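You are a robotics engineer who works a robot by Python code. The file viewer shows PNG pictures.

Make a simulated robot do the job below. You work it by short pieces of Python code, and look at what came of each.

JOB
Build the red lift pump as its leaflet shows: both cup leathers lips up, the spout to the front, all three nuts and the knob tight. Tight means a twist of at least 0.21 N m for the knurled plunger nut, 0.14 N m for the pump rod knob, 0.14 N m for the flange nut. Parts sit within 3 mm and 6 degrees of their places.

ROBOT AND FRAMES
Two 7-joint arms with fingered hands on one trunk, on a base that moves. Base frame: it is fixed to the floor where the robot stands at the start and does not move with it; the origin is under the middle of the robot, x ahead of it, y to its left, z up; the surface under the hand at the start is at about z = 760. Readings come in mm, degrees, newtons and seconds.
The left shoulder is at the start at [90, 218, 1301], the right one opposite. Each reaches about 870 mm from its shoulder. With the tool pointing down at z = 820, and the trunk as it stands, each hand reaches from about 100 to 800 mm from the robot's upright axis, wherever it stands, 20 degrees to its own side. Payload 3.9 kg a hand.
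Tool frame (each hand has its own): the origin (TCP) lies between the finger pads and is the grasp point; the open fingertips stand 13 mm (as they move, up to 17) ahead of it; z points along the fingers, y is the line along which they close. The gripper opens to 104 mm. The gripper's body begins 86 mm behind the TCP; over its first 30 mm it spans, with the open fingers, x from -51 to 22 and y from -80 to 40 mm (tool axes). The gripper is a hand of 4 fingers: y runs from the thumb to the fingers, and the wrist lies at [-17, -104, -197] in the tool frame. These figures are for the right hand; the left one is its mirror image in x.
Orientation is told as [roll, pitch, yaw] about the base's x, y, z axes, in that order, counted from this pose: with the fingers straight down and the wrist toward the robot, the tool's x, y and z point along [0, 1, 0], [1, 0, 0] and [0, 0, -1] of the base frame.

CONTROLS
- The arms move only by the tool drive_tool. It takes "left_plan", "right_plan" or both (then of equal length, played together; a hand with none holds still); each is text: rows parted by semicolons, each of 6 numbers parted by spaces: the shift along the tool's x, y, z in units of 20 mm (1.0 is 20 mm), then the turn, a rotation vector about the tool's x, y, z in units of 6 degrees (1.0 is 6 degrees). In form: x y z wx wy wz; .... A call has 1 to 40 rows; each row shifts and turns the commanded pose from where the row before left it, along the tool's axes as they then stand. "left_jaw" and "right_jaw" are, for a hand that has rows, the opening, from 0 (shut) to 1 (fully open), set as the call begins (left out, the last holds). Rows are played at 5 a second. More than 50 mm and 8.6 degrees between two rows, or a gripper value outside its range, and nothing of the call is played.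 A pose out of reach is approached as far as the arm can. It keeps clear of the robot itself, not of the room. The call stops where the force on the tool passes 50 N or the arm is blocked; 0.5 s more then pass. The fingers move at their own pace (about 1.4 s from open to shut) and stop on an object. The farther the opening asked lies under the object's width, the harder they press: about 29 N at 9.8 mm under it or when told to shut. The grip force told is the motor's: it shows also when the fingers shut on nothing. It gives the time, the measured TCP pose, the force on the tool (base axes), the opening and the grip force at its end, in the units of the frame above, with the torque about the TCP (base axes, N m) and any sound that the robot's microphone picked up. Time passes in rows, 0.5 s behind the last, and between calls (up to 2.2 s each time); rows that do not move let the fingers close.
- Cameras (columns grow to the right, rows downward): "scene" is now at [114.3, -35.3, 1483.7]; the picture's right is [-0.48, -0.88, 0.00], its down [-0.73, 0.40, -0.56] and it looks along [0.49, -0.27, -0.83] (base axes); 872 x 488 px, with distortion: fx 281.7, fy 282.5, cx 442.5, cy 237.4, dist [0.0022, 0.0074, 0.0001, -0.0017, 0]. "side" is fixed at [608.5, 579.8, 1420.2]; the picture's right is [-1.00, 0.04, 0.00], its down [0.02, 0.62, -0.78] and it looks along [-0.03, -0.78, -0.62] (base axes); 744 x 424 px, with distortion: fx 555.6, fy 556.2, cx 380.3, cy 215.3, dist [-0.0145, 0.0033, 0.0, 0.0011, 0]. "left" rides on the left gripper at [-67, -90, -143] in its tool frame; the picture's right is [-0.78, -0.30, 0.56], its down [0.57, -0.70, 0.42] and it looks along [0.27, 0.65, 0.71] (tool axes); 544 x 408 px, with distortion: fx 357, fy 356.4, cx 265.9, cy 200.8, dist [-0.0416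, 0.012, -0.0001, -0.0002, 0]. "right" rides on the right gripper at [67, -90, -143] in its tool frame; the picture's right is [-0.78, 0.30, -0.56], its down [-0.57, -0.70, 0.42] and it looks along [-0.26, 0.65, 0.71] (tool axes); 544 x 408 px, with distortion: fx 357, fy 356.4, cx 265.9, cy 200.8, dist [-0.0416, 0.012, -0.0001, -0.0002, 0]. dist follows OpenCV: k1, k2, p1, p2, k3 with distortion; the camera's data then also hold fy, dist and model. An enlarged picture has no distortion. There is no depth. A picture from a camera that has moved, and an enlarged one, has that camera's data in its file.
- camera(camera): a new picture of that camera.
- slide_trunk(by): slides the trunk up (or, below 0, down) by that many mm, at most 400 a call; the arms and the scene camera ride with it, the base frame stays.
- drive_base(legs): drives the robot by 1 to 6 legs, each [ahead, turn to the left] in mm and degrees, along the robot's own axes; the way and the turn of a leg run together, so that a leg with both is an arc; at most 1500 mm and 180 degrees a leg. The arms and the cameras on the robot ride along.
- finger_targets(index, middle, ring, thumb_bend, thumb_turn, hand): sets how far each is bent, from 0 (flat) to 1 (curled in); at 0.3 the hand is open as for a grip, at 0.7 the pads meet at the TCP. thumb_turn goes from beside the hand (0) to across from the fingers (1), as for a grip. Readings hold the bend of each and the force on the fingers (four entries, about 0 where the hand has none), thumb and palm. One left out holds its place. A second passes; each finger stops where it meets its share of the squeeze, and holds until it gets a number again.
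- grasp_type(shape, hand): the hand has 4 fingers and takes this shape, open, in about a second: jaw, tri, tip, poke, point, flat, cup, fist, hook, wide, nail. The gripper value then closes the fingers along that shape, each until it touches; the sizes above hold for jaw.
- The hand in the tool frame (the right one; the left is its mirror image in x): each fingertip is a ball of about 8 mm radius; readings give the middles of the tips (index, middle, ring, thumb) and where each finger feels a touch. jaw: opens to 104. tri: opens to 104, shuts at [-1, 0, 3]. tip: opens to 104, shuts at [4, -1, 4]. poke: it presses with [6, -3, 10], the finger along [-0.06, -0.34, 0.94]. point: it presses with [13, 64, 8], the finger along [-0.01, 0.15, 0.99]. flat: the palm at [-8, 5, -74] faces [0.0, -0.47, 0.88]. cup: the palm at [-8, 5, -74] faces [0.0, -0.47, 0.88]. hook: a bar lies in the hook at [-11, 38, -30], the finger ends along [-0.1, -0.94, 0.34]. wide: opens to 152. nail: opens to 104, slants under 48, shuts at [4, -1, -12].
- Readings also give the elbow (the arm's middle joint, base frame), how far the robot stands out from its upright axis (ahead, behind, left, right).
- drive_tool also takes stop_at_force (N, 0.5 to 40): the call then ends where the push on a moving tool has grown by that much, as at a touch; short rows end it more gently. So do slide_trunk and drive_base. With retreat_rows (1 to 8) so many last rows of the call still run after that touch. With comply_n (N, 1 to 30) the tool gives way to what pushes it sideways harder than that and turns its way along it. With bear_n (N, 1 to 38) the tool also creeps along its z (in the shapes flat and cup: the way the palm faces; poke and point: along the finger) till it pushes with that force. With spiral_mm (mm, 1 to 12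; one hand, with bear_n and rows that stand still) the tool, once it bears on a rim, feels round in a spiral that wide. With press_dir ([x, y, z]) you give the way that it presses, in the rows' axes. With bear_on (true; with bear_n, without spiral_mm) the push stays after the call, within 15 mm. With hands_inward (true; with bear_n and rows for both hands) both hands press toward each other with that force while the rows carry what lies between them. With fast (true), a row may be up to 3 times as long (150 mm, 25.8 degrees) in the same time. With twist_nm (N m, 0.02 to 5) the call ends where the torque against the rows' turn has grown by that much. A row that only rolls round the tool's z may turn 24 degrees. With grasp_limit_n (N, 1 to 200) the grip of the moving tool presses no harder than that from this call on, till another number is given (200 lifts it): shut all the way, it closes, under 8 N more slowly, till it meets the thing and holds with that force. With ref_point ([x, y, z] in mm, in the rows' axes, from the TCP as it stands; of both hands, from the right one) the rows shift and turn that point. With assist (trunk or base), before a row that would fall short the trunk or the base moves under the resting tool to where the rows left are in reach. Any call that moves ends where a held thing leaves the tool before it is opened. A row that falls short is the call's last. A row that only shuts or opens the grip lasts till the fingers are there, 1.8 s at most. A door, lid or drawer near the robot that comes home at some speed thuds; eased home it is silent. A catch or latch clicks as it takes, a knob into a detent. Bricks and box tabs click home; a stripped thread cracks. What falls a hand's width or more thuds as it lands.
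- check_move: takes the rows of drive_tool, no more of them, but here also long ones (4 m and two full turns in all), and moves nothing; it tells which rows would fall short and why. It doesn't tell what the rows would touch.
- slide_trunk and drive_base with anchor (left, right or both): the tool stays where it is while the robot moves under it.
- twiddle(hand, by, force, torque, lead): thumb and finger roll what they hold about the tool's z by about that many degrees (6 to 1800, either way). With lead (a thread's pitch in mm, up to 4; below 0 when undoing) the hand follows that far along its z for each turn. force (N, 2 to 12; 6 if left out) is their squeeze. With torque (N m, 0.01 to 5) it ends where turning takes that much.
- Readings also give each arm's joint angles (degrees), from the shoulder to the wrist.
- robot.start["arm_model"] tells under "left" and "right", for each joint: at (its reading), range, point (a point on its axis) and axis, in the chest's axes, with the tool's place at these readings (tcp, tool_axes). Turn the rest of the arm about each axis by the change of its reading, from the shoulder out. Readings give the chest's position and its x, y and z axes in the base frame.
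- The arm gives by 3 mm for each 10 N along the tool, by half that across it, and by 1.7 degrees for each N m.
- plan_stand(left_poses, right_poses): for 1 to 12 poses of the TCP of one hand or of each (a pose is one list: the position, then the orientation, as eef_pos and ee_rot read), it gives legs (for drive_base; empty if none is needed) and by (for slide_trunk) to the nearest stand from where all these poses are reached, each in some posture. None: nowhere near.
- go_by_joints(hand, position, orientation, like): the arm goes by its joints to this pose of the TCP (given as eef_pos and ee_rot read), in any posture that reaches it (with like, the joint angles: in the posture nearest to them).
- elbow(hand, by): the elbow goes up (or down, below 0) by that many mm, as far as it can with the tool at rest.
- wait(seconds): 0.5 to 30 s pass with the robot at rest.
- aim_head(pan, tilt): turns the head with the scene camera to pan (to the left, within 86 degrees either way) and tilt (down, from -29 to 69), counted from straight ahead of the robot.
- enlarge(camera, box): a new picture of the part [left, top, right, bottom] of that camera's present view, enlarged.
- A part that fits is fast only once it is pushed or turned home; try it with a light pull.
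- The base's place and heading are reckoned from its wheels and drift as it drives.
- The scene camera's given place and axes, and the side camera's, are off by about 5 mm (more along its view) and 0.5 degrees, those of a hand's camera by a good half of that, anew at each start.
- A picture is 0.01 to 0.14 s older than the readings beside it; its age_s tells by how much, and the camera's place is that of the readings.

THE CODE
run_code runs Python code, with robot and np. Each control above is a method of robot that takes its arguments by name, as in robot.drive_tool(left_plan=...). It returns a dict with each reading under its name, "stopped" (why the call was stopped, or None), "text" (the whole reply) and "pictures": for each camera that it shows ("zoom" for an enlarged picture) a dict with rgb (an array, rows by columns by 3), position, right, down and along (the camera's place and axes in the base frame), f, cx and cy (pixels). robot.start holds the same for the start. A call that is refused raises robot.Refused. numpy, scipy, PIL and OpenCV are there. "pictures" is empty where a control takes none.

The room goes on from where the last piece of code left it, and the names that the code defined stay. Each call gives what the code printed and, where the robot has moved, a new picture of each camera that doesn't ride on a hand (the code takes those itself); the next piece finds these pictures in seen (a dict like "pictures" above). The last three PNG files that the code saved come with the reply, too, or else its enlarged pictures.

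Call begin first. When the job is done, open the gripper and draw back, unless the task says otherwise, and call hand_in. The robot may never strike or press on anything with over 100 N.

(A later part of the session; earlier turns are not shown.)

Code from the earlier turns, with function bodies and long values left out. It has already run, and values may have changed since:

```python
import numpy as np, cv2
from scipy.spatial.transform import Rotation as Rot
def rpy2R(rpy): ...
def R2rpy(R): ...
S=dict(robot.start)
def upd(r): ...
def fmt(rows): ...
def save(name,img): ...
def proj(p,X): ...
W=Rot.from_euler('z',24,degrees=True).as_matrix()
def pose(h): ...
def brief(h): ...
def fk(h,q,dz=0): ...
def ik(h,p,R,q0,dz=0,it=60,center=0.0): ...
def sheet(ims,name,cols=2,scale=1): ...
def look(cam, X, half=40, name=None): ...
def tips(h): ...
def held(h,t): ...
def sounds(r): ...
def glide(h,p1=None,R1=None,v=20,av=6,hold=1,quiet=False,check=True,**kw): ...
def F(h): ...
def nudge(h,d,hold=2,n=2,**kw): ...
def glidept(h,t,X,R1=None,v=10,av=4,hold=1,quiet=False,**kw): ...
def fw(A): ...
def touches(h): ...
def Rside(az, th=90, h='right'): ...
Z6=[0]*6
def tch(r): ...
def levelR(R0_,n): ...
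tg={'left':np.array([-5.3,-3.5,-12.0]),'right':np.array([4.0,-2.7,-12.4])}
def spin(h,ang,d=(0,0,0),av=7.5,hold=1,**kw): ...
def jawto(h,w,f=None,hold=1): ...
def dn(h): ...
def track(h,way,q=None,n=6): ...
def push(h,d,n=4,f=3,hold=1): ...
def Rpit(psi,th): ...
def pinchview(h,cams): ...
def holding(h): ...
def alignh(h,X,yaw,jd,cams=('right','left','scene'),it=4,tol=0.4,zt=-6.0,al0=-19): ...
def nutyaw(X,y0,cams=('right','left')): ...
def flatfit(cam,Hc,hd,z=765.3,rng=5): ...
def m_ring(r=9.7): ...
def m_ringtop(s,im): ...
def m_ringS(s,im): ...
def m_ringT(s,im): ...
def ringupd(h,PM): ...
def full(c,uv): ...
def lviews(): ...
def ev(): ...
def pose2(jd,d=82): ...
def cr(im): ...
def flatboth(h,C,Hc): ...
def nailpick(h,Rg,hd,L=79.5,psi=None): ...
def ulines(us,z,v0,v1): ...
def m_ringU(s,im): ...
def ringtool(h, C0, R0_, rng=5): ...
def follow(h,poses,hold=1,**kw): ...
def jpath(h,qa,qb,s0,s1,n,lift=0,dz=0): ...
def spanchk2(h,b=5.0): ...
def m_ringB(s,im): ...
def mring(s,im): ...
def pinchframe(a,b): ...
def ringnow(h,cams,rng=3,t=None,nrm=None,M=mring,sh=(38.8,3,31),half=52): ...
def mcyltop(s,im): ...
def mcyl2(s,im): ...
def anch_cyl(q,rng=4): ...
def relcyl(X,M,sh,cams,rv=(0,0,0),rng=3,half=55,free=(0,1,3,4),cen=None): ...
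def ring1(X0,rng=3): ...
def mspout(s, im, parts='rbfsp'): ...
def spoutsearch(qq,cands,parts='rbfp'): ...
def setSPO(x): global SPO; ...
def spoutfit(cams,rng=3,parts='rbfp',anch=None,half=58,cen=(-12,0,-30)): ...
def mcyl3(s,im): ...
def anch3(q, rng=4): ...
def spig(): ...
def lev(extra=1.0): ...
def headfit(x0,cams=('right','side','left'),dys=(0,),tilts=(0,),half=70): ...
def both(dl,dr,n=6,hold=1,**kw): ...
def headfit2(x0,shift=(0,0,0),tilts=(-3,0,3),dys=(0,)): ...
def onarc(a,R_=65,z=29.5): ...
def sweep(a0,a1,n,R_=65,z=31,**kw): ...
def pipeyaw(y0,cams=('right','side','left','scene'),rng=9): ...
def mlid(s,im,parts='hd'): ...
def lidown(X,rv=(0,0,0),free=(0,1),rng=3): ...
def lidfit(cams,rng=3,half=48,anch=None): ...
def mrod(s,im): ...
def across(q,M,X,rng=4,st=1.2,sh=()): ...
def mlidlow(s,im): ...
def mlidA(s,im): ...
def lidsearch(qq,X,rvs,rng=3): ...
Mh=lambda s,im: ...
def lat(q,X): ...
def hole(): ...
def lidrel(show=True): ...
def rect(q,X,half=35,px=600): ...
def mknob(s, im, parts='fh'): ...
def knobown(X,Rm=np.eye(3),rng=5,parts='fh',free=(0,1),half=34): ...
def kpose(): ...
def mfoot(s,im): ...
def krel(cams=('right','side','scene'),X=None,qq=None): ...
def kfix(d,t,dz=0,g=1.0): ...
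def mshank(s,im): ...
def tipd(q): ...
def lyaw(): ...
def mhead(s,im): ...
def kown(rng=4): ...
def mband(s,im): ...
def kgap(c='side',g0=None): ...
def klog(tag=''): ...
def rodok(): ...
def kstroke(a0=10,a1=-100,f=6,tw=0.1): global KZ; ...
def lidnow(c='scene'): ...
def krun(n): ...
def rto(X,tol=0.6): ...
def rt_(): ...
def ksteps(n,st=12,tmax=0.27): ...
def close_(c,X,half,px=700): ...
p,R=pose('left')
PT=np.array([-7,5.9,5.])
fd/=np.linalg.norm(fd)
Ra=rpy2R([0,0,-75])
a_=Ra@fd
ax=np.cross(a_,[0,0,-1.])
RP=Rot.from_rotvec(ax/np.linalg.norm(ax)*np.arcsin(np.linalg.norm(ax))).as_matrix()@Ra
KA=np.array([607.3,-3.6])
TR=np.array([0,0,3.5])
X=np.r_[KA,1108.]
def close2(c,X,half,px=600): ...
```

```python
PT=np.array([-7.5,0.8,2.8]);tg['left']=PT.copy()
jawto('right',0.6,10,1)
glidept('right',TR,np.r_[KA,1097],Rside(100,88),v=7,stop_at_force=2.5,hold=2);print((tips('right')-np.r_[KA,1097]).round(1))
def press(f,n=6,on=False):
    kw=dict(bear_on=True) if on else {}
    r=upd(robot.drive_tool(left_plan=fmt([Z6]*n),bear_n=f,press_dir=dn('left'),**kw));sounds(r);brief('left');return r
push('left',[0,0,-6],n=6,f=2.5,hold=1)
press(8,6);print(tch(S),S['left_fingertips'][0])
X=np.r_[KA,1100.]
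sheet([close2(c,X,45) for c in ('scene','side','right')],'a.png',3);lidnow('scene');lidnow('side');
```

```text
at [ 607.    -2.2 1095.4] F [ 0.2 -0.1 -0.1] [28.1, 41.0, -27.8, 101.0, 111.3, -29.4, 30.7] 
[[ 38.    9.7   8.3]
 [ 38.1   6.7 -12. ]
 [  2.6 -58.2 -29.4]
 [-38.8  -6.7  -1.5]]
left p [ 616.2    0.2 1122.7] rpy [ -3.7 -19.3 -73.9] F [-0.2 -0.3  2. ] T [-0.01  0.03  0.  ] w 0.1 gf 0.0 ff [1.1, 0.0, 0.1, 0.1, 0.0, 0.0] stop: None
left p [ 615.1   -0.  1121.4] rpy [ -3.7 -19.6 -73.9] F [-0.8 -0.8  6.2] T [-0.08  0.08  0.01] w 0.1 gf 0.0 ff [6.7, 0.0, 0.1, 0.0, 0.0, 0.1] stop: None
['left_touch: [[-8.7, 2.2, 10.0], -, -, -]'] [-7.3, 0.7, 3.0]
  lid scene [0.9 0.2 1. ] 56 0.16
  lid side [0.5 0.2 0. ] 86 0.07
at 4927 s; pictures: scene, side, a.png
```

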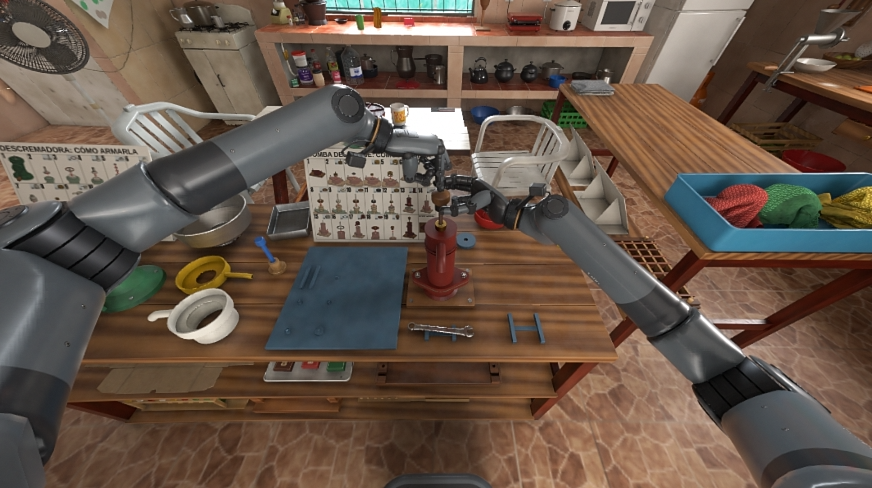

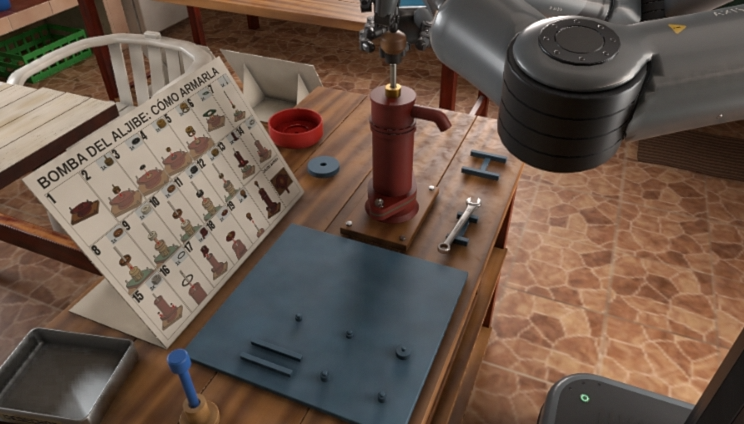

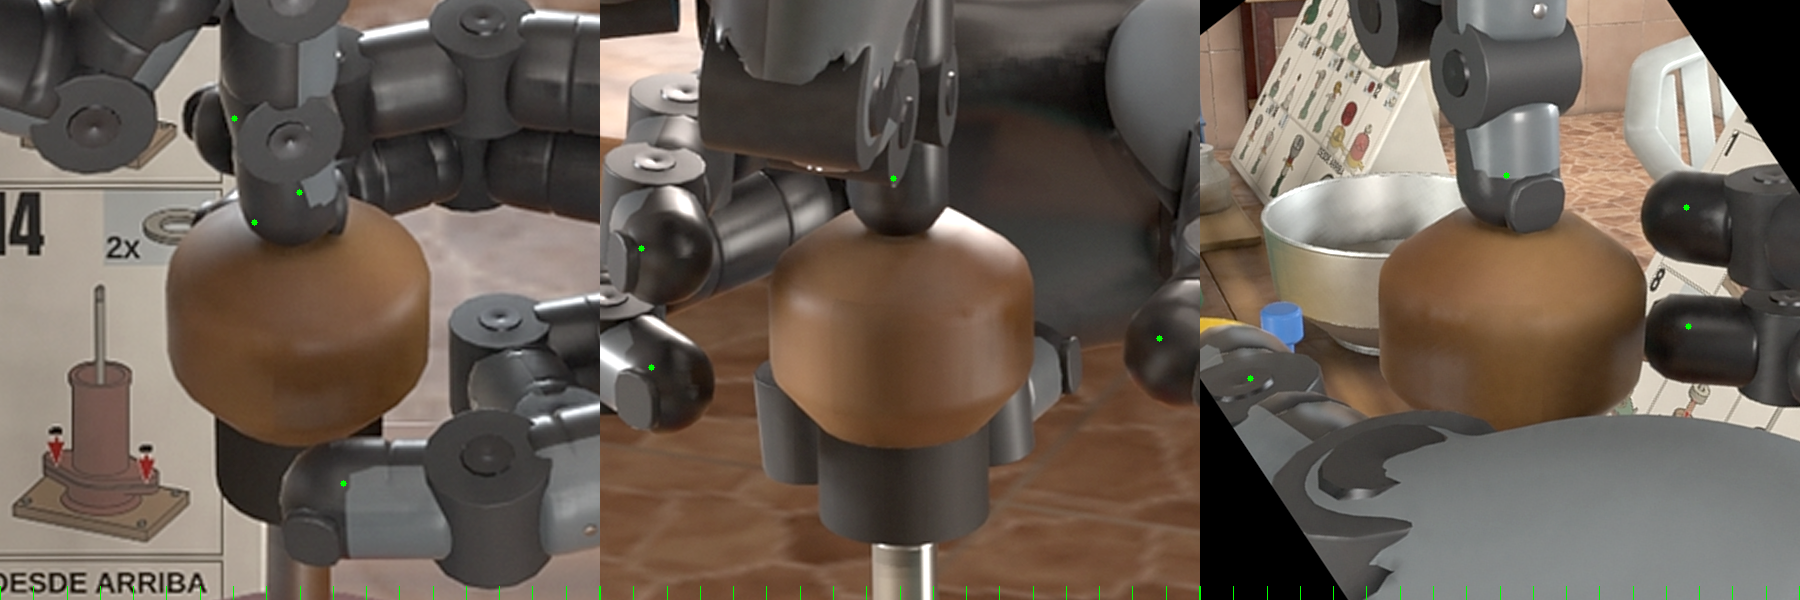

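```python
nudge('right',[0.3,-0.4,1.4],n=1,hold=1)
jawto('right',0.45,6,1);jawto('right',0.0,10,3)
def raz(): z=pose('right')[1][:,2];return np.degrees(np.arctan2(z[1],z[0]))
def Tax(h):
    p,R=pose(h);T=W@np.array(S[h+'_torque']);return T[2]+np.cross((p-np.r_[KA,p[2]])/1000,F(h))[2]
def rlog(tag=''):
    fl,fr=S['left_finger forces'],S['right_finger forces']
    print('  ',tag,'az %.1f'%raz(),'FL',F('left').round(1),'FR',F('right').round(1),'TR %.3f TL %.3f'%(Tax('right'),Tax('left')),'ffL',fl[0],'ffR',fr[0],fr[1],fr[4],'w',S['right_gripper_width'],rt_(),(S.get('stopped') or '')[:60])
rlog('shut');print(S['right_fingertips'])
press(15,6);rlog('15');press(22,8,on=True);rlog('22');print(tch(S),S['left_fingertips'][0])
sheet([close2(c,X,45) for c in ('scene','side','right')],'a.png',3);lidnow('scene');lidnow('side');
```

```text
shut az 99.9 FL [-1.3 -0.3  6.8] FR [ 0.6  0.1 -0.1] TR 0.001 TL -0.008 ffL 6.7 ffR 5.1 3.8 8.2 w 35.0 [[8.3, 18.0, 2.7], [-7.6, 20.0, 4.0], [0.3, -17.7, 2.4]] 
[[8.7, 25.2, 4.0], [-11.2, 24.3, 3.0], [-30.5, -6.7, -59.0], [-0.6, -23.8, 2.6]]
left p [ 615.6    0.8 1120.3] rpy [ -3.6 -20.2 -74. ] F [-1.8  3.1 15.5] T [-0.11  0.13 -0.07] w 0.1 gf 0.1 ff [15.7, 0.1, 0.0, 0.0, 0.0, 0.0] stop: None
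   15 az 99.9 FL [-2.3  2.4 13.5] FR [ 1.4 -1.7 -0.2] TR 0.023 TL -0.040 ffL 15.7 ffR 5.2 4.6 8.5 w 33.8 [[7.9, 19.2, 3.2], [-7.3, 20.2, 4.3], [-0.7, -18.2, 2.3]] 
left p [ 615.4    0.9 1120.1] rpy [ -3.6 -20.6 -74. ] F [-3.4  5.5 21.1] T [-0.18  0.19 -0.07] w 0.1 gf 0.1 ff [21.7, 0.0, 0.1, 0.0, 0.0, 0.0] stop: None
   22 az 100.0 FL [-3.5  3.4 20.5] FR [ 2.2 -2.7 -0. ] TR 0.017 TL -0.027 ffL 21.7 ffR 5.2 5.3 8.4 w 33.8 [[8.5, 19.3, 3.0], [-8.3, 19.6, 4.6], [-0.9, -18.1, 2.6]] 
['left_touch: [[-8.9, 4.6, 11.4], -, -, -]', 'right_touch: [[8.5, 19.3, 3.0], [-8.3, 19.6, 4.6], -, [-0.9, -18.1, 2.6]]'] [-7.0, 2.1, 3.8]
  lid scene [ 0.5 -0.6  0.6] 60 0.11
  lid side [-0.4 -0.3  0.2] 84 0.06
at 4935 s; pictures: scene, side, a.png
```

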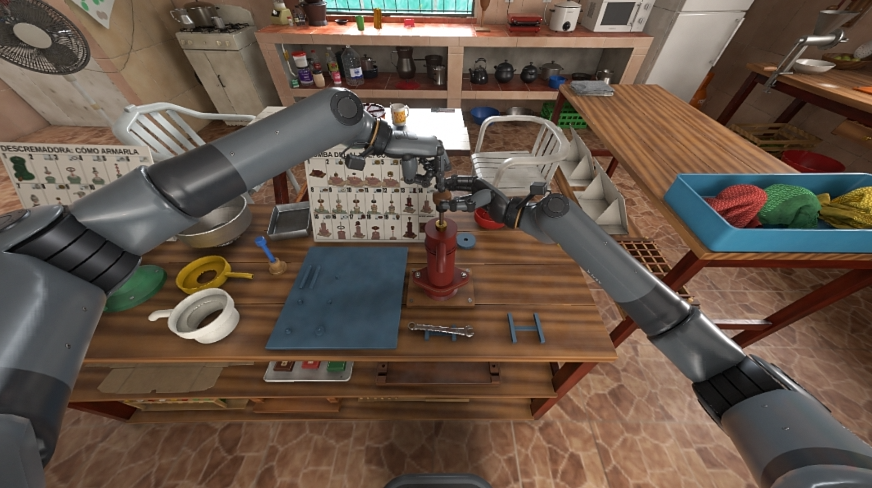

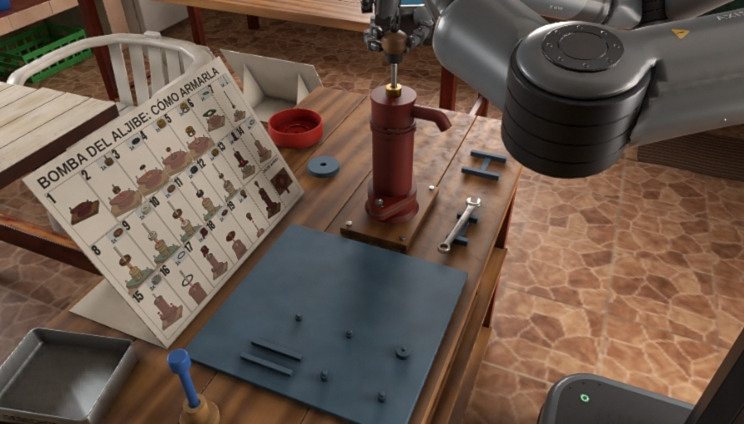

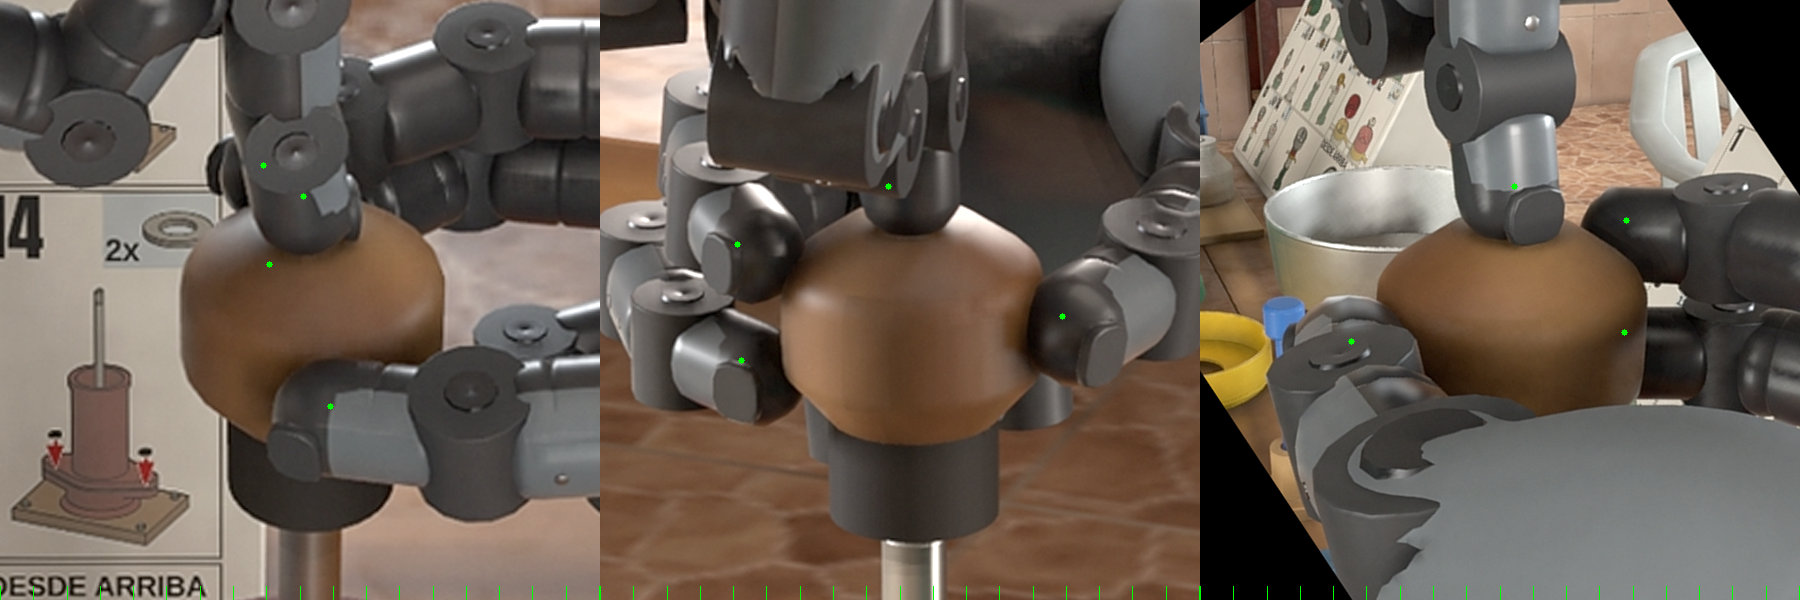

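```python
R=pose('left')[1];dd=R.T@np.array([-0.8,1.6,0])/20/2
r=upd(robot.drive_tool(left_plan=fmt([np.r_[dd,0,0,0]]*2+[Z6]*2),bear_n=22,press_dir=dn('left'),bear_on=True));sounds(r);rlog('eased')
TR=np.array([0,0.6,3.3]);tg['right']=TR.copy()
def rsteps(n,st=8,tmax=0.3,tw=0.2):
    for k in range(n):
        r=spin('right',-st,av=4,hold=0,twist_nm=tw);rlog()
        tt=touches('right')
        if r.get('stopped') or Tax('right')>tmax or np.linalg.norm(F('right')[:2])>7 or len(tt)<3 or abs(tt[:,2].mean()-3.3)>3 or raz()<62: break
rsteps(3)
sheet([close2(c,X,45) for c in ('scene','side','right')],'a.png',3);lidnow('scene');lidnow('side');
```

```text
eased az 100.0 FL [-2.4  2.6 22.1] FR [ 1.  -2.  -0.3] TR 0.044 TL -0.008 ffL 22.5 ffR 5.0 4.8 8.4 w 33.8 [[8.8, 19.0, 2.3], [-8.2, 19.6, 4.3], [-1.0, -18.4, 2.3]] 
    az 92.4 FL [-2.3  1.3 22.1] FR [0.9 0.2 0.1] TR 0.061 TL -0.018 ffL 22.3 ffR 5.4 5.3 7.6 w 33.4 [[8.6, 19.3, 2.6], [-7.9, 21.0, 2.7], [-0.9, -18.2, 0.5]] 
    az 84.5 FL [-2.8 -3.2 21.8] FR [ 2.9  6.5 -0.5] TR 0.088 TL -0.012 ffL 22.4 ffR 5.2 6.3 4.9 w 32.5 [[6.7, 18.6, 1.2], [-8.7, 21.1, 1.8], [1.2, -15.2, -0.7]] 
  lid scene [ 0.4 -2.2  0.5] 61 0.12
  lid side [-1.3 -1.1  1.1] 70 0.08
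at 4938 s; pictures: scene, side, a.png
```

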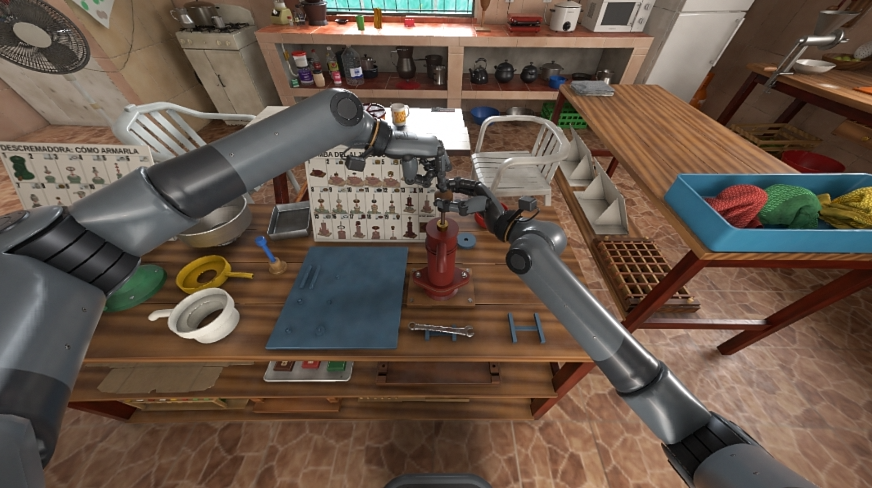

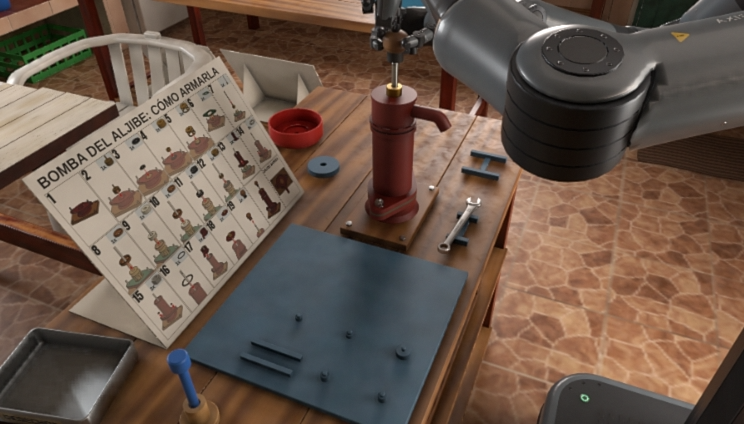

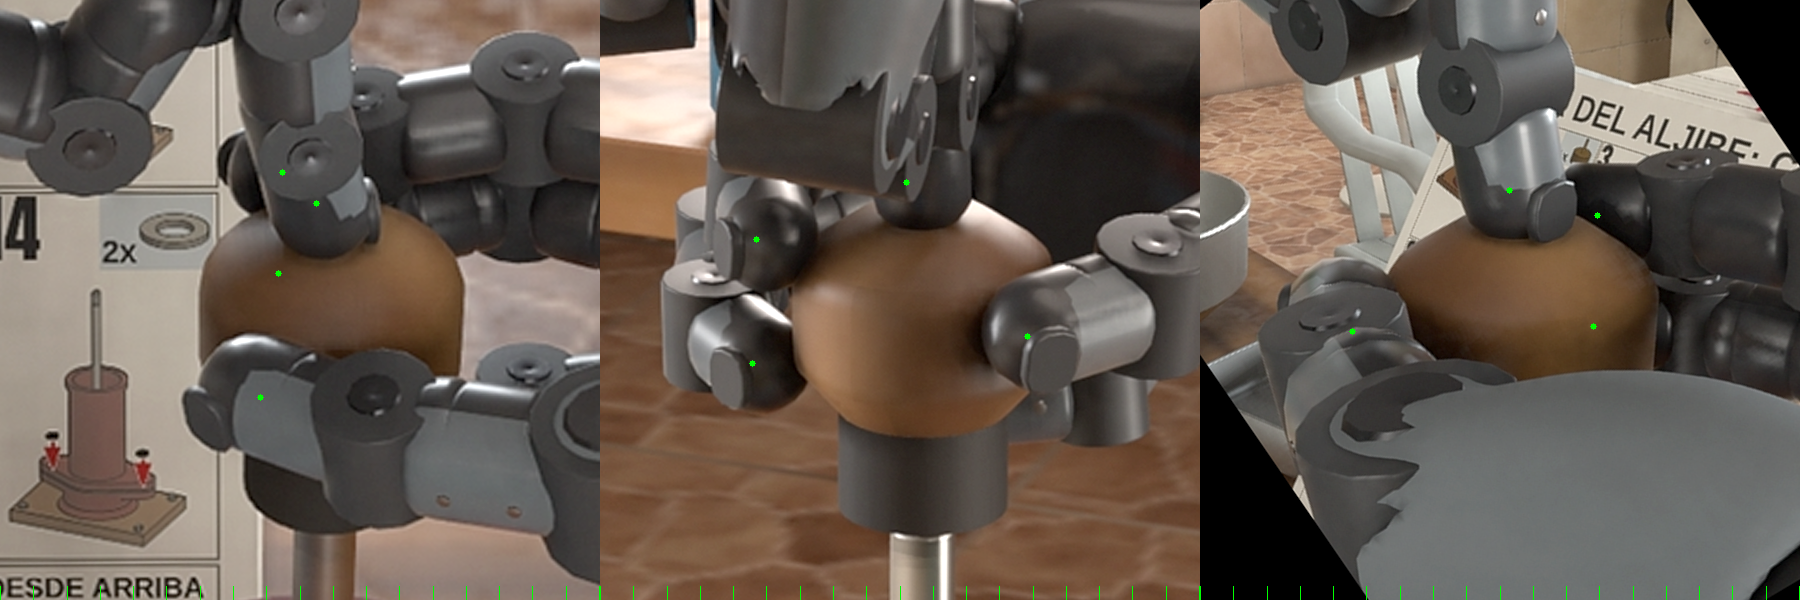

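```python
print(held('right',TR).round(1),S['right_joint angles'],S['right_elbow'],S['chest position'],S['right_fingertips']);brief('right');brief('left')
print(S['text'][-700:])
save('a.png',look('left',X,60)['rgb'])
```

```text
[ 605.8    1.6 1098.1] [15.8, 30.0, -26.8, 112.2, 55.1, -21.6, 70.9] [21.9, -394.4, 1018.8] [-2.5, 2.2, 1258.7] [[9.6, 24.5, 2.6], [-10.3, 25.0, 4.0], [-30.1, -4.3, -63.2], [1.2, -20.3, 1.9]]
right p [ 604.9   -1.6 1098.2] rpy [88.2  0.1 -5.5] F [ 2.9  6.5 -0.5] T [0.02 0.01 0.11] w 32.5 gf 10.4 ff [5.2, 6.3, 0.0, 0.0, 4.9, 0.0] stop: None
left p [ 612.6    1.6 1120.3] rpy [ -3.6 -21.  -74.1] F [-2.8 -3.2 21.8] T [-0.28  0.13 -0.01] w 0.1 gf 0.1 ff [22.4, 0.1, 0.0, 0.0, 0.0, 0.0] stop: None
nger forces: [5.2, 6.3, 0.0, 0.0, 4.9, 0.0]
right_fingertips: [[9.6, 24.5, 2.6], [-10.3, 25.0, 4.0], [-30.1, -4.3, -63.2], [1.2, -20.3, 1.9]]
right_touch: [[6.7, 18.6, 1.2], [-8.7, 21.1, 1.8], -, [1.2, -15.2, -0.7]]
right_joint angles: [15.8, 30.0, -26.8, 112.2, 55.1, -21.6, 70.9]
right_elbow: [21.9, -394.4, 1018.8]
right joints allow a turn about the tool's z of: [140.0, -360.0]
trunk travel left (down, up): [-712.0, 228.0]
robot x, y, heading: [0.1, 2.1, -23.9]
stands out: [665.0, 242.0, 463.0, 425.0]
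chest position: [-2.5, 2.2, 1258.7]
chest axes: [[0.9146, -0.4043, 0.0025], [0.4043, 0.9146, -0.0011], [-0.0018, 0.002, 1.0]]
head pan, tilt: [-0.1, 46.1]
stops so far: 4, the hardest at 91 N
at 4938 s; pictures: a.png
```

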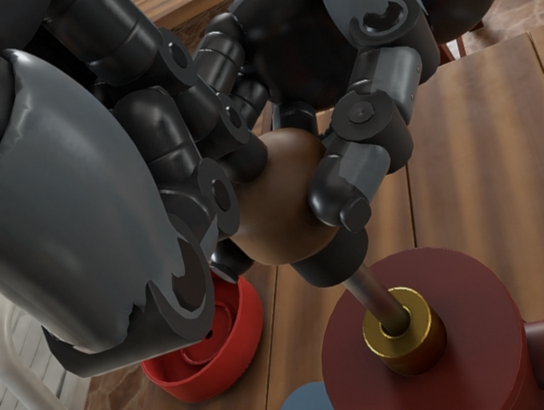

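```python
jawto('right',0.62,10,2);rlog('open')
R=pose('left')[1];r=upd(robot.drive_tool(left_plan=fmt([np.r_[R.T@np.array([0,0,2.])/20,0,0,0]]*8+[Z6])));sounds(r);brief('left')
glidept('right',TR,np.r_[KA,1097]-fw(85)*60,v=8,stop_at_force=3,hold=2)
def kcen(c):
    X=np.r_[KA,1065.8];q=look(c,X+[0,0,22],30);mknob.at=X;mknob.R=np.eye(3)
    d,n,m=across(q,mfoot,X,rng=4,st=1.3,sh=(15.5,));return q,X+d,n
def kstrip(c,half=70,z0=25,z1=37,rr=19.6):
    q,Y,n=kcen(c);v=q['position']-Y;an=np.degrees(np.arctan2(v[1],v[0]));a=np.radians(np.round(an)+np.arange(-half,half,0.2));z=np.arange(z1,z0,-0.1)
    A_,Z_=np.meshgrid(a,z);Pn=np.c_[Y[0]+rr*np.cos(A_.ravel()),Y[1]+rr*np.sin(A_.ravel()),Y[2]+Z_.ravel()]
    uv=proj(q,Pn).astype(np.float32).reshape(*A_.shape,2);s=cv2.remap(q['rgb'],uv[...,0],uv[...,1],cv2.INTER_CUBIC).astype(np.float32)
    g=np.log(s.mean(2)+3);g=g-cv2.GaussianBlur(g,(0,0),25);im=np.clip(128+g*1100,0,255).astype(np.uint8);im=np.dstack([im]*3).copy();a=np.degrees(a)
    for k in range(-360,361,10):
        if a[0]<k<a[-1]:
            u=int((k-a[0])/0.2);cv2.line(im,(u,0),(u,8),(0,255,0),1)
            if k%30==0: cv2.putText(im,str(k%360),(u-12,22),0,0.4,(0,255,0),1)
    return im
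sheet([kstrip(c) for c in ('side','scene','right')]+[lidnow('scene')],'a.png',2)
```

```text
open az 84.5 FL [-1.6  0.4 22.7] FR [ 0.8  1.1 -0.5] TR 0.049 TL -0.019 ffL 22.6 ffR 0.0 0.0 0.1 w 63.5 [] 
left p [ 615.3    2.9 1121.8] rpy [ -3.8 -19.6 -73.9] F [-0.2 -1.3  1.8] T [ 0.01 -0.02  0.05] w 0.1 gf 0.0 ff [1.0, 0.0, 0.0, 0.0, 0.1, 0.0] stop: None
  at [ 600.2  -61.8 1097.5] F [-0.  -0.1 -0. ] [13.6, 44.9, -24.4, 115.7, 75.3, -16.3, 62.2] 
  lid scene [ 0.2 -0.9  0.3] 56 0.12
at 4948 s; pictures: scene, side, a.png
```

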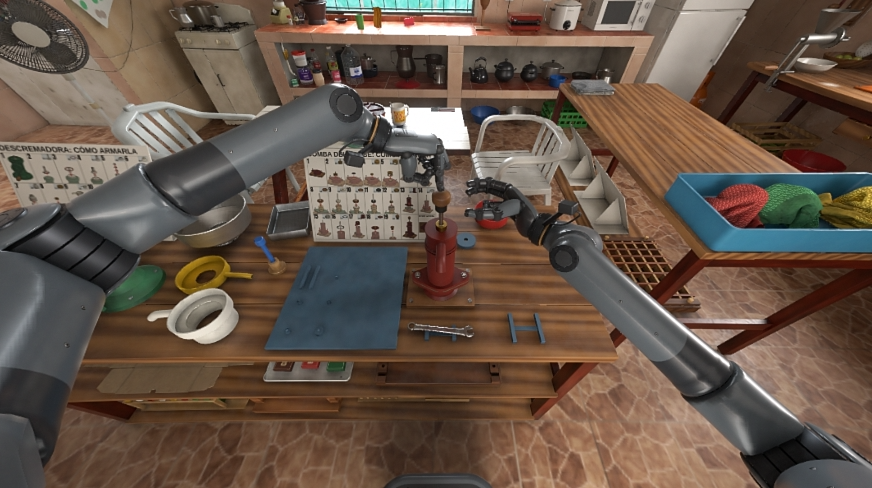

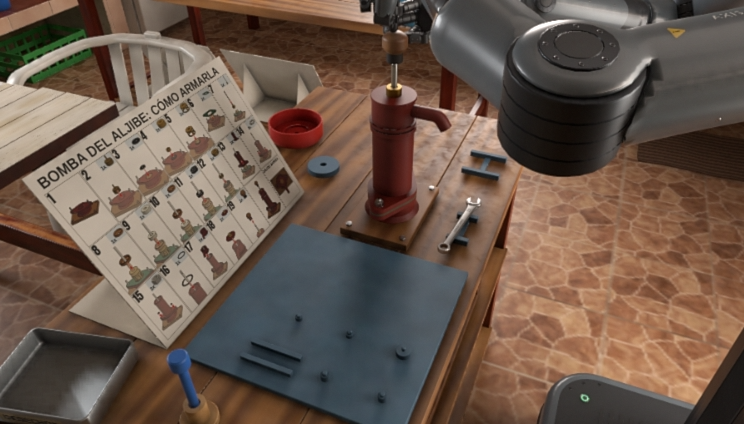

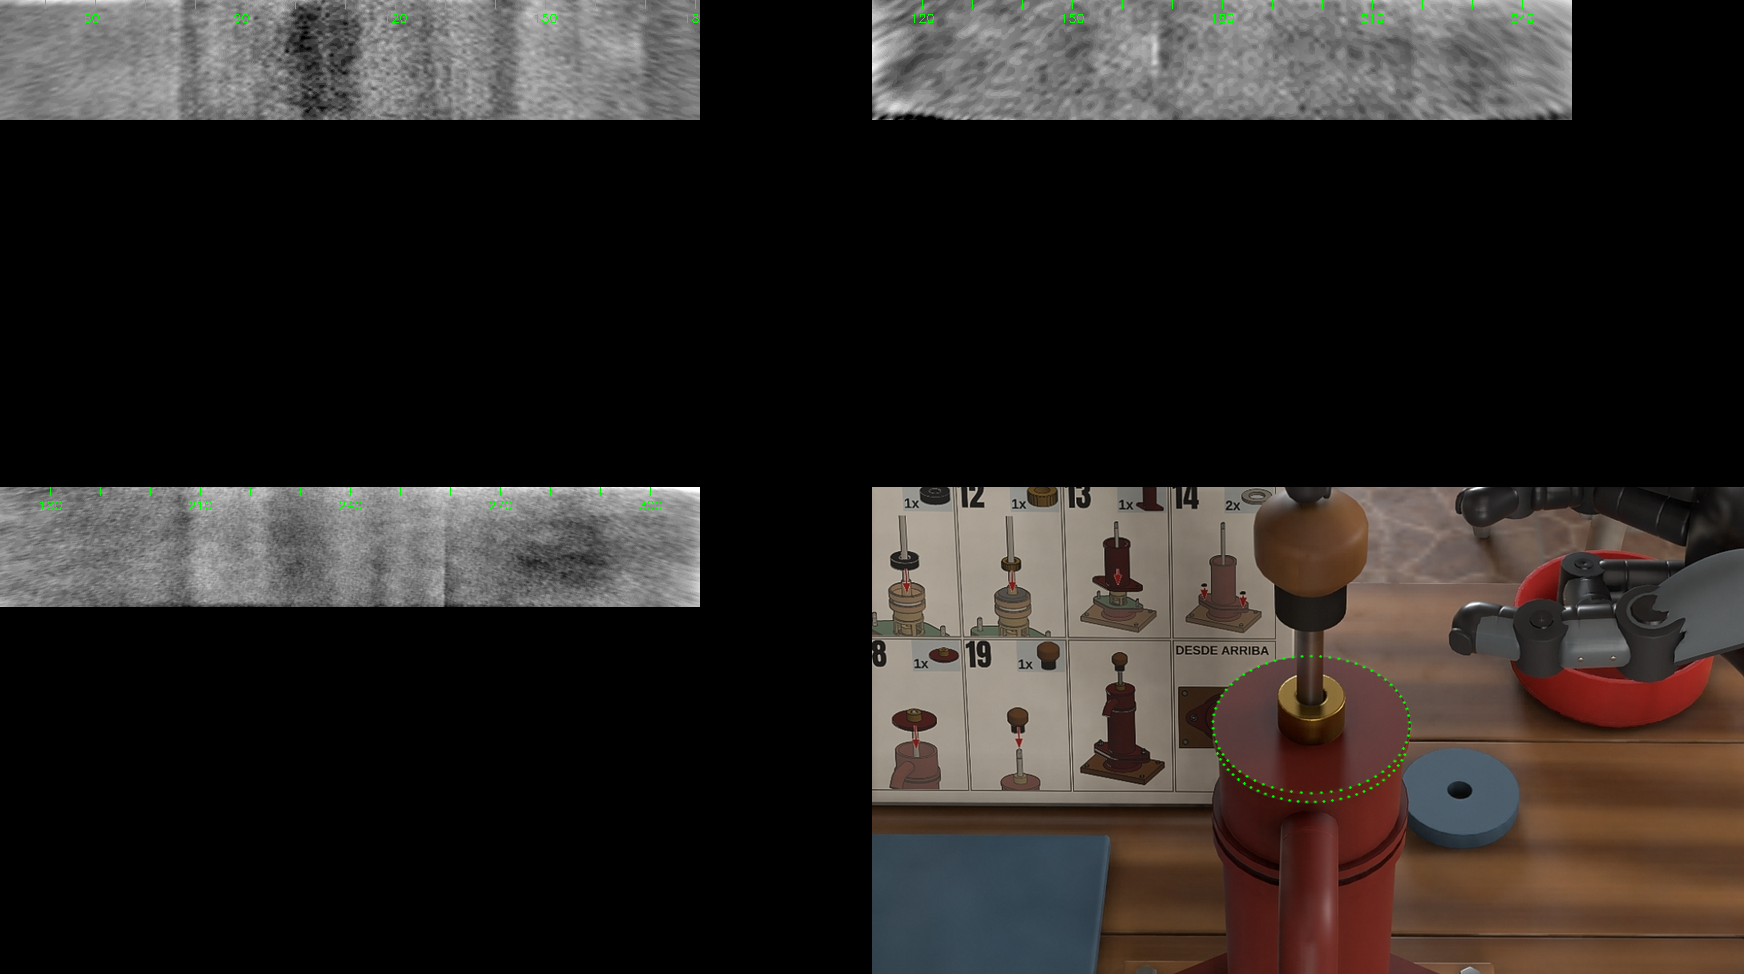

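```python
def nullscan(h,p,R,q):
    q,e,m,pts=ik(h,p,R,q);out=[]
    for sg in (1,-1):
        qq=q.copy();last=None
        for k in range(9):
            P_,R_,pts,axs=fk(h,qq,0);J=np.vstack([np.cross(axs,P_-pts).T/200,axs.T]);nv=np.linalg.svd(J)[2][-1]
            if last is None: nv*=sg*np.sign(nv[2])
            elif nv@last<0: nv=-nv
            last=nv;qq,e,m,pts=ik(h,p,R,qq+nv*22)
            if e>1 or m<2: break
            P_,R_,pts,axs=fk(h,qq,0);J=np.vstack([np.cross(axs,P_-pts).T/1000,axs.T]);dq=np.linalg.pinv(J)@np.array([0,0,0,0,0,-1.])
            out.append((sg*(k+1),qq.round(0),round(m),pts[3].round(0),np.abs(dq).max().round(1),dq.round(1)))
    for o in sorted(out,key=lambda t:t[0]): print('  ',*o)
for az in (95,70):
    print(az);R=Rside(az,88);nullscan('right',np.r_[KA,1097]-R@TR,R,np.array(S['right_joint angles']))
save('a.png',seen['side']['rgb'][:50,:50])
```

```text
95
   -3 [ 41.  57. -47. 102. 149. -12.   8.] 15 [ 255. -430. 1156.] 1.7 [ 0.   0.5 -0.5  0.9  0.1  1.7  0.1]
   -2 [ 37.  55. -43. 104. 132. -13.  21.] 32 [ 246. -427. 1138.] 2.1 [ 0.4  0.8 -1.1  0.9 -0.1  2.1  0.6]
   -1 [ 32.  51. -38. 106. 116. -15.  33.] 38 [ 236. -418. 1114.] 2.6 [ 0.6  1.2 -1.7  1.  -0.7  2.6  1.6]
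   1 [ 21.  34. -22. 106.  91. -30.  43.] 38 [ 205. -365. 1042.] 2.2 [-0.4  0.3 -0.6  0.9 -2.2  1.4  2. ]
   2 [ 18.  21. -14. 106.  82. -41.  42.] 38 [ 192. -315. 1009.] 1.7 [-0.6 -0.1 -0.3  0.8 -1.7  1.   1.3]
   3 [ 16.   8.  -5. 105.  73. -53.  39.] 31 [ 183. -254.  991.] 1.4 [-0.6 -0.3 -0.3  0.8 -1.4  0.8  0.8]
   4 [ 17.  -5.   4. 105.  65. -64.  34.] 18 [ 182. -191.  991.] 1.1 [-0.6 -0.5 -0.3  0.7 -1.1  0.8  0.4]
   5 [ 20. -18.  14. 104.  57. -74.  28.] 5 [ 187. -133. 1006.] 1.0 [-0.6 -0.6 -0.4  0.7 -1.   0.7  0.2]
70
   -5 [ 18.  39. -41. 105. -37. -14. 166.] 6 [ 183. -381. 1041.] 1.3 [-0.3 -0.4 -0.1  0.4 -0.4 -1.3 -0.1]
   -4 [ 15.  34. -38. 107. -25. -15. 149.] 23 [ 171. -363. 1024.] 1.1 [-0.5 -0.9  0.3  0.3 -0.9 -1.1 -0.2]
   -3 [ 12.  29. -35. 109. -13. -16. 132.] 35 [ 160. -345. 1010.] 1.2 [-0.6 -1.2  0.4  0.2 -1.2 -0.9 -0.2]
   -2 [ 10.  24. -32. 112.  -1. -19. 115.] 32 [ 149. -322.  997.] 1.5 [-0.7 -1.5  0.4  0.1 -1.5 -0.7 -0.2]
   -1 [  7.  17. -28. 113.  10. -22.  98.] 31 [ 137. -294.  985.] 1.8 [-0.7 -1.6  0.3  0.1 -1.8 -0.6 -0.1]
   1 [  3.  -1. -18. 116.  26. -33.  66.] 22 [ 114. -209.  972.] 2.0 [-0.6 -1.4 -0.1  0.1 -2.   0.1  0.3]
   2 [  2. -13. -12. 117.  30. -41.  51.] 10 [ 107. -152.  979.] 1.7 [-0.6 -1.  -0.4  0.1 -1.7  0.5  0.3]
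at 4948 s; pictures: a.png
```

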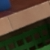

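```python
push('left',[0,0,4],n=2,f=6,hold=1)
glidept('right',TR,np.r_[KA,1097]-fw(105)*55,Rside(105,88),v=10,av=4,stop_at_force=3,hold=1)
sounds(upd(robot.elbow(hand='right',by=-70)));print(S['right_joint angles'],S['right_elbow'])
def kxy():
    A=[];b=[]
    for c in ('side','scene'):
        q,Y,n=kcen(c);v=q['position']-Y;e1=np.cross([0,0,1],v);e1/=np.linalg.norm(e1);A.append(e1[:2]);b.append(Y[:2]@e1[:2])
    return np.linalg.solve(np.array(A),np.array(b))
print('knob',kxy().round(1))
glidept('right',TR,np.r_[KA,1097],Rside(105,88),v=7,stop_at_force=2.5,hold=2);print((tips('right')-np.r_[KA,1097]).round(1),held('left',PT).round(1))
sheet([close2(c,X,45) for c in ('scene','side','right')],'a.png',3)
```

```text
left p [ 614.9    2.8 1125.5] rpy [ -3.7 -19.7 -73.9] F [-0.  -0.2  0. ] T [0.03 0.   0.02] w 0.1 gf 0.0 ff [0.0, 0.1, 0.0, 0.0, 0.0, 0.1] stop: None
  at [ 619.2  -57.  1099.7] F [-0.1  0.4  0. ] [27.5, 37.5, -16.4, 91.5, 116.9, -47.8, 22.3] 
[24.2, 11.8, 5.4, 92.5, 88.1, -69.0, 28.2] [95.0, -338.1, 1014.3]
knob [604.6  -4.4]
  at [ 607.9   -4.3 1096.9] F [-0.1  0.4 -0.1] [22.6, 12.4, -3.7, 96.6, 86.7, -60.1, 31.3] 
[[ 37.8  10.3  10.3]
 [ 38.    9.6 -11.2]
 [  8.3 -58.5 -28. ]
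 [-39.4 -11.2  -0.3]] [ 608.    -1.  1123.4]
at 4956 s; pictures: scene, side, a.png
```

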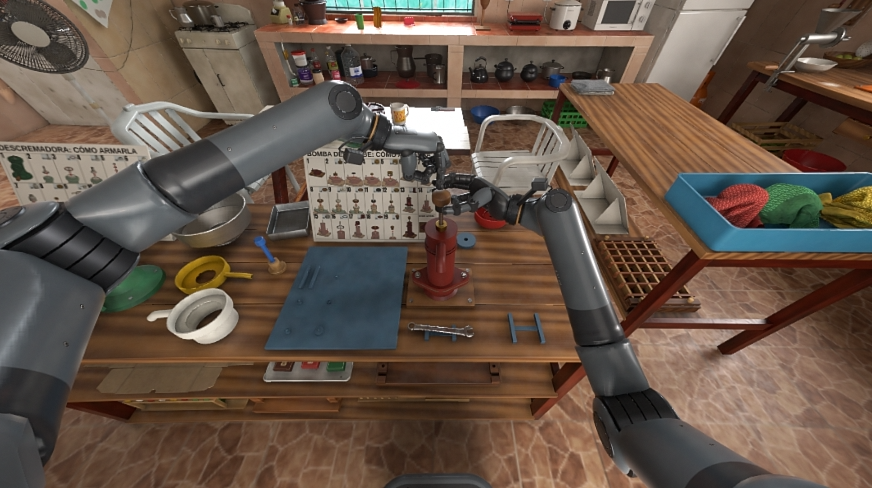

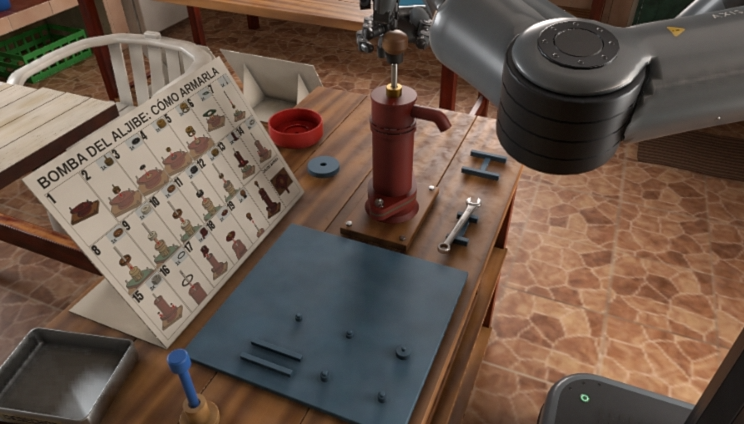

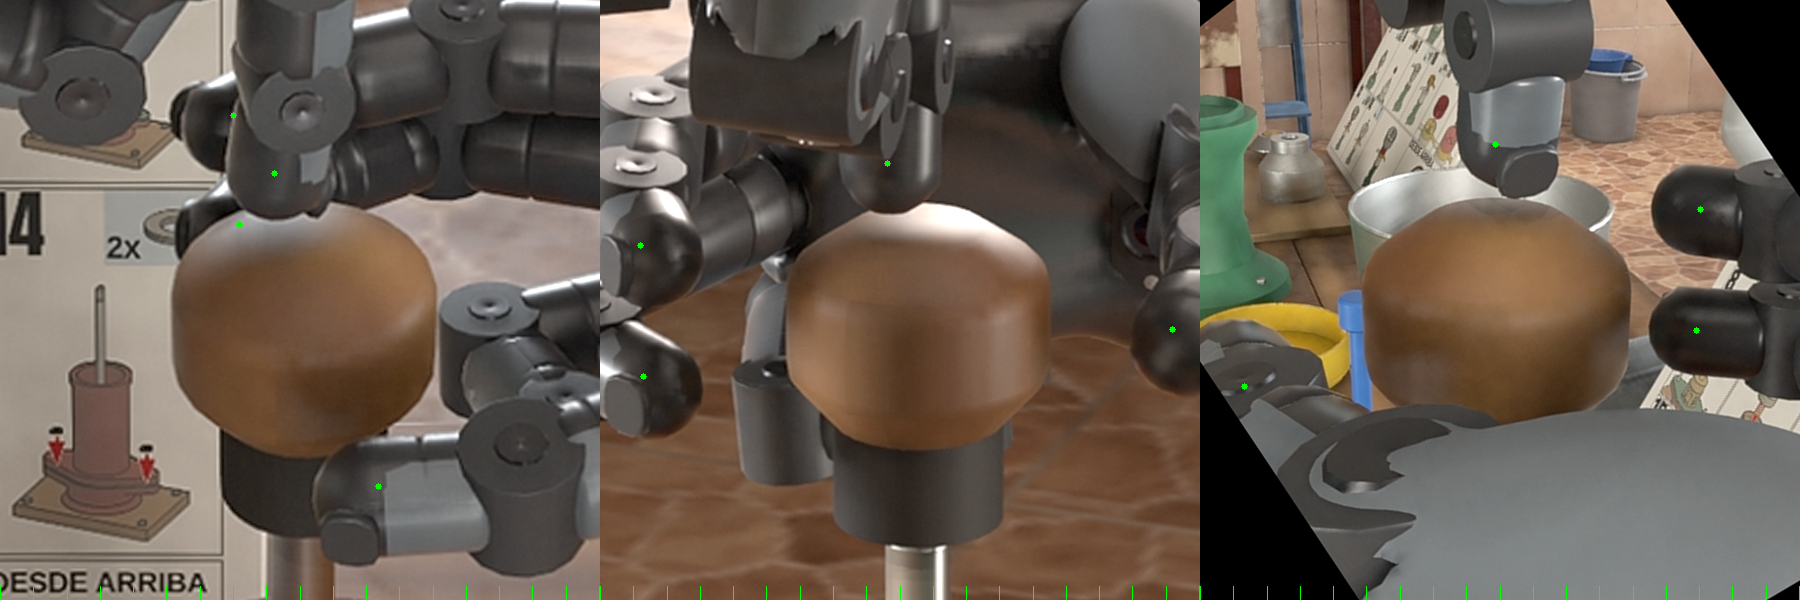

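```python
jawto('right',0.45,6,1);jawto('right',0.0,8,3);rlog('shut')
push('left',[-0.8,-3.4,0],n=2,f=3,hold=2)
print('knob',kxy().round(1),held('right',TR).round(1),held('left',PT).round(1))
sheet([close2(c,X,45) for c in ('scene','side','right')],'a.png',3)
```

```text
shut az 105.0 FL [ 0.2 -0.  -0.1] FR [-0.1  0.2  0.2] TR 0.010 TL 0.008 ffL 0.1 ffR 2.6 2.1 5.3 w 33.0 [[8.0, 18.0, 2.7], [-8.2, 17.8, 3.8], [0.1, -20.1, 1.6]] 
left p [ 614.8   -0.9 1124.2] rpy [ -3.7 -19.6 -73.9] F [-0.9 -0.7  0.6] T [-0.    0.01  0.01] w 0.1 gf 0.0 ff [0.0, 0.0, 0.1, 0.0, 0.0, 0.0] stop: None
knob [604.5  -4.1] [ 607.5   -2.4 1096.8] [ 607.9   -4.5 1122.3]
at 4960 s; pictures: scene, side, a.png
```

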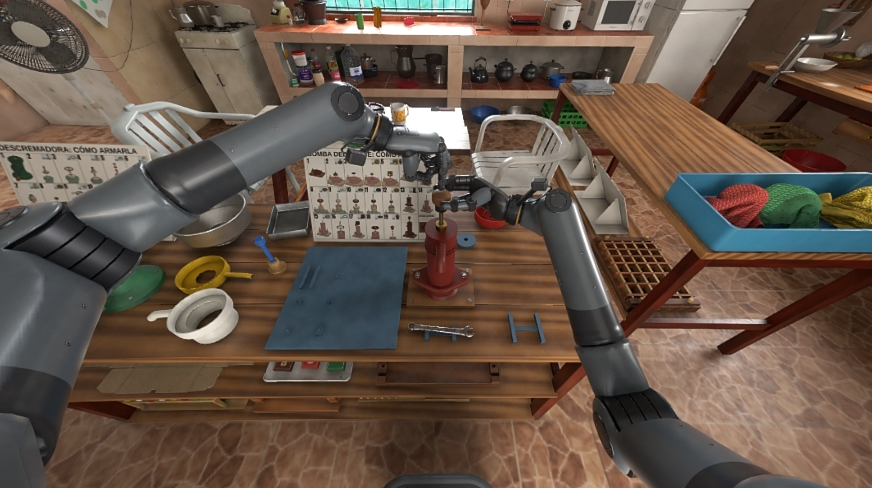

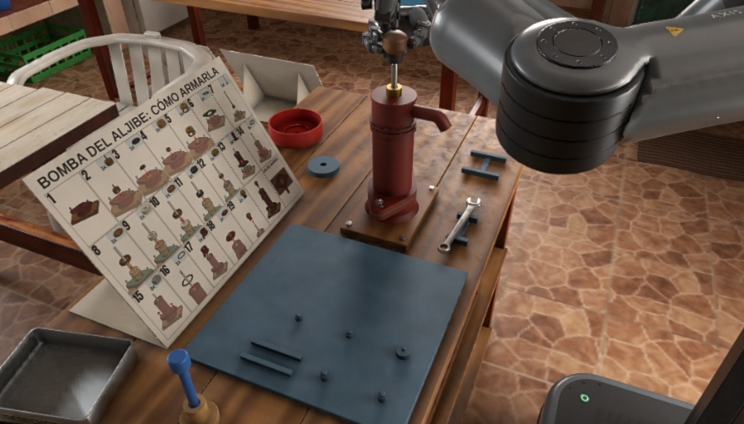

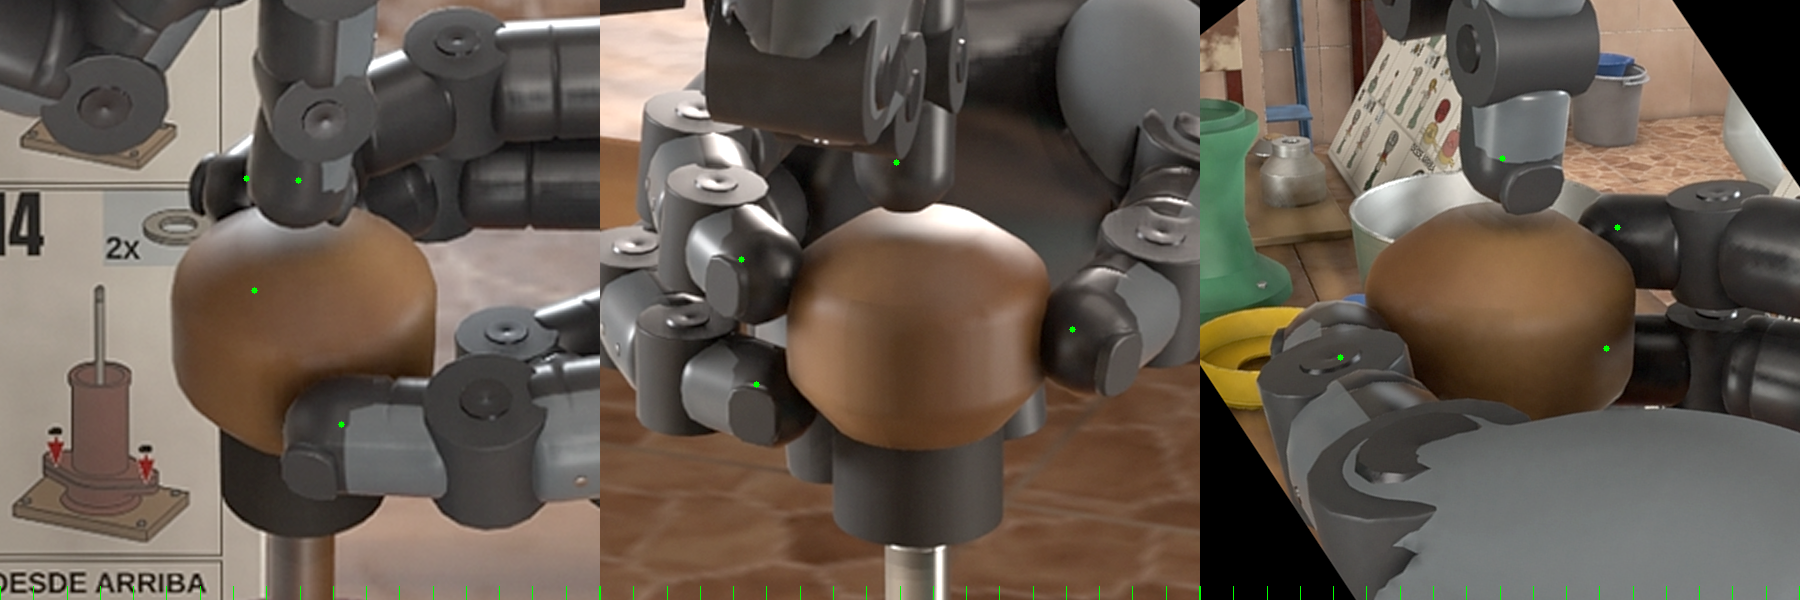

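```python
jawto('right',0.47,8,1)
nudge('right',-fw(105)*2.0,n=1,hold=2);print(held('right',TR).round(1))
jawto('right',0.0,8,3);rlog('shut')
nudge('right',[1.6,0.4,0],n=1,hold=2);rlog('moved')
print('knob',kxy().round(1),held('right',TR).round(1),held('left',PT).round(1))
sheet([close2(c,X,45) for c in ('scene','side','right')],'a.png',3)
```

```text
[ 606.4   -4.4 1096.2]
   shut az 105.0 FL [0.  0.1 0.2] FR [ 0.3  0.1 -0.2] TR 0.021 TL 0.031 ffL 0.0 ffR 3.5 2.7 6.0 w 31.3 [[6.9, 17.3, 3.6], [-8.0, 16.6, 4.5], [-1.3, -20.0, 3.9]] 
   moved az 104.9 FL [ 0.1 -0.4 -0. ] FR [-1.  -0.1 -0.2] TR -0.014 TL -0.023 ffL 0.1 ffR 3.9 3.4 7.4 w 31.2 [[9.2, 18.1, 3.7], [-8.3, 16.3, 3.9], [-1.7, -19.8, 4.1]] 
knob [605.1  -4.1] [ 608.3   -4.  1094.8] [ 608.1   -4.5 1122.3]
at 4965 s; pictures: scene, side, a.png
```

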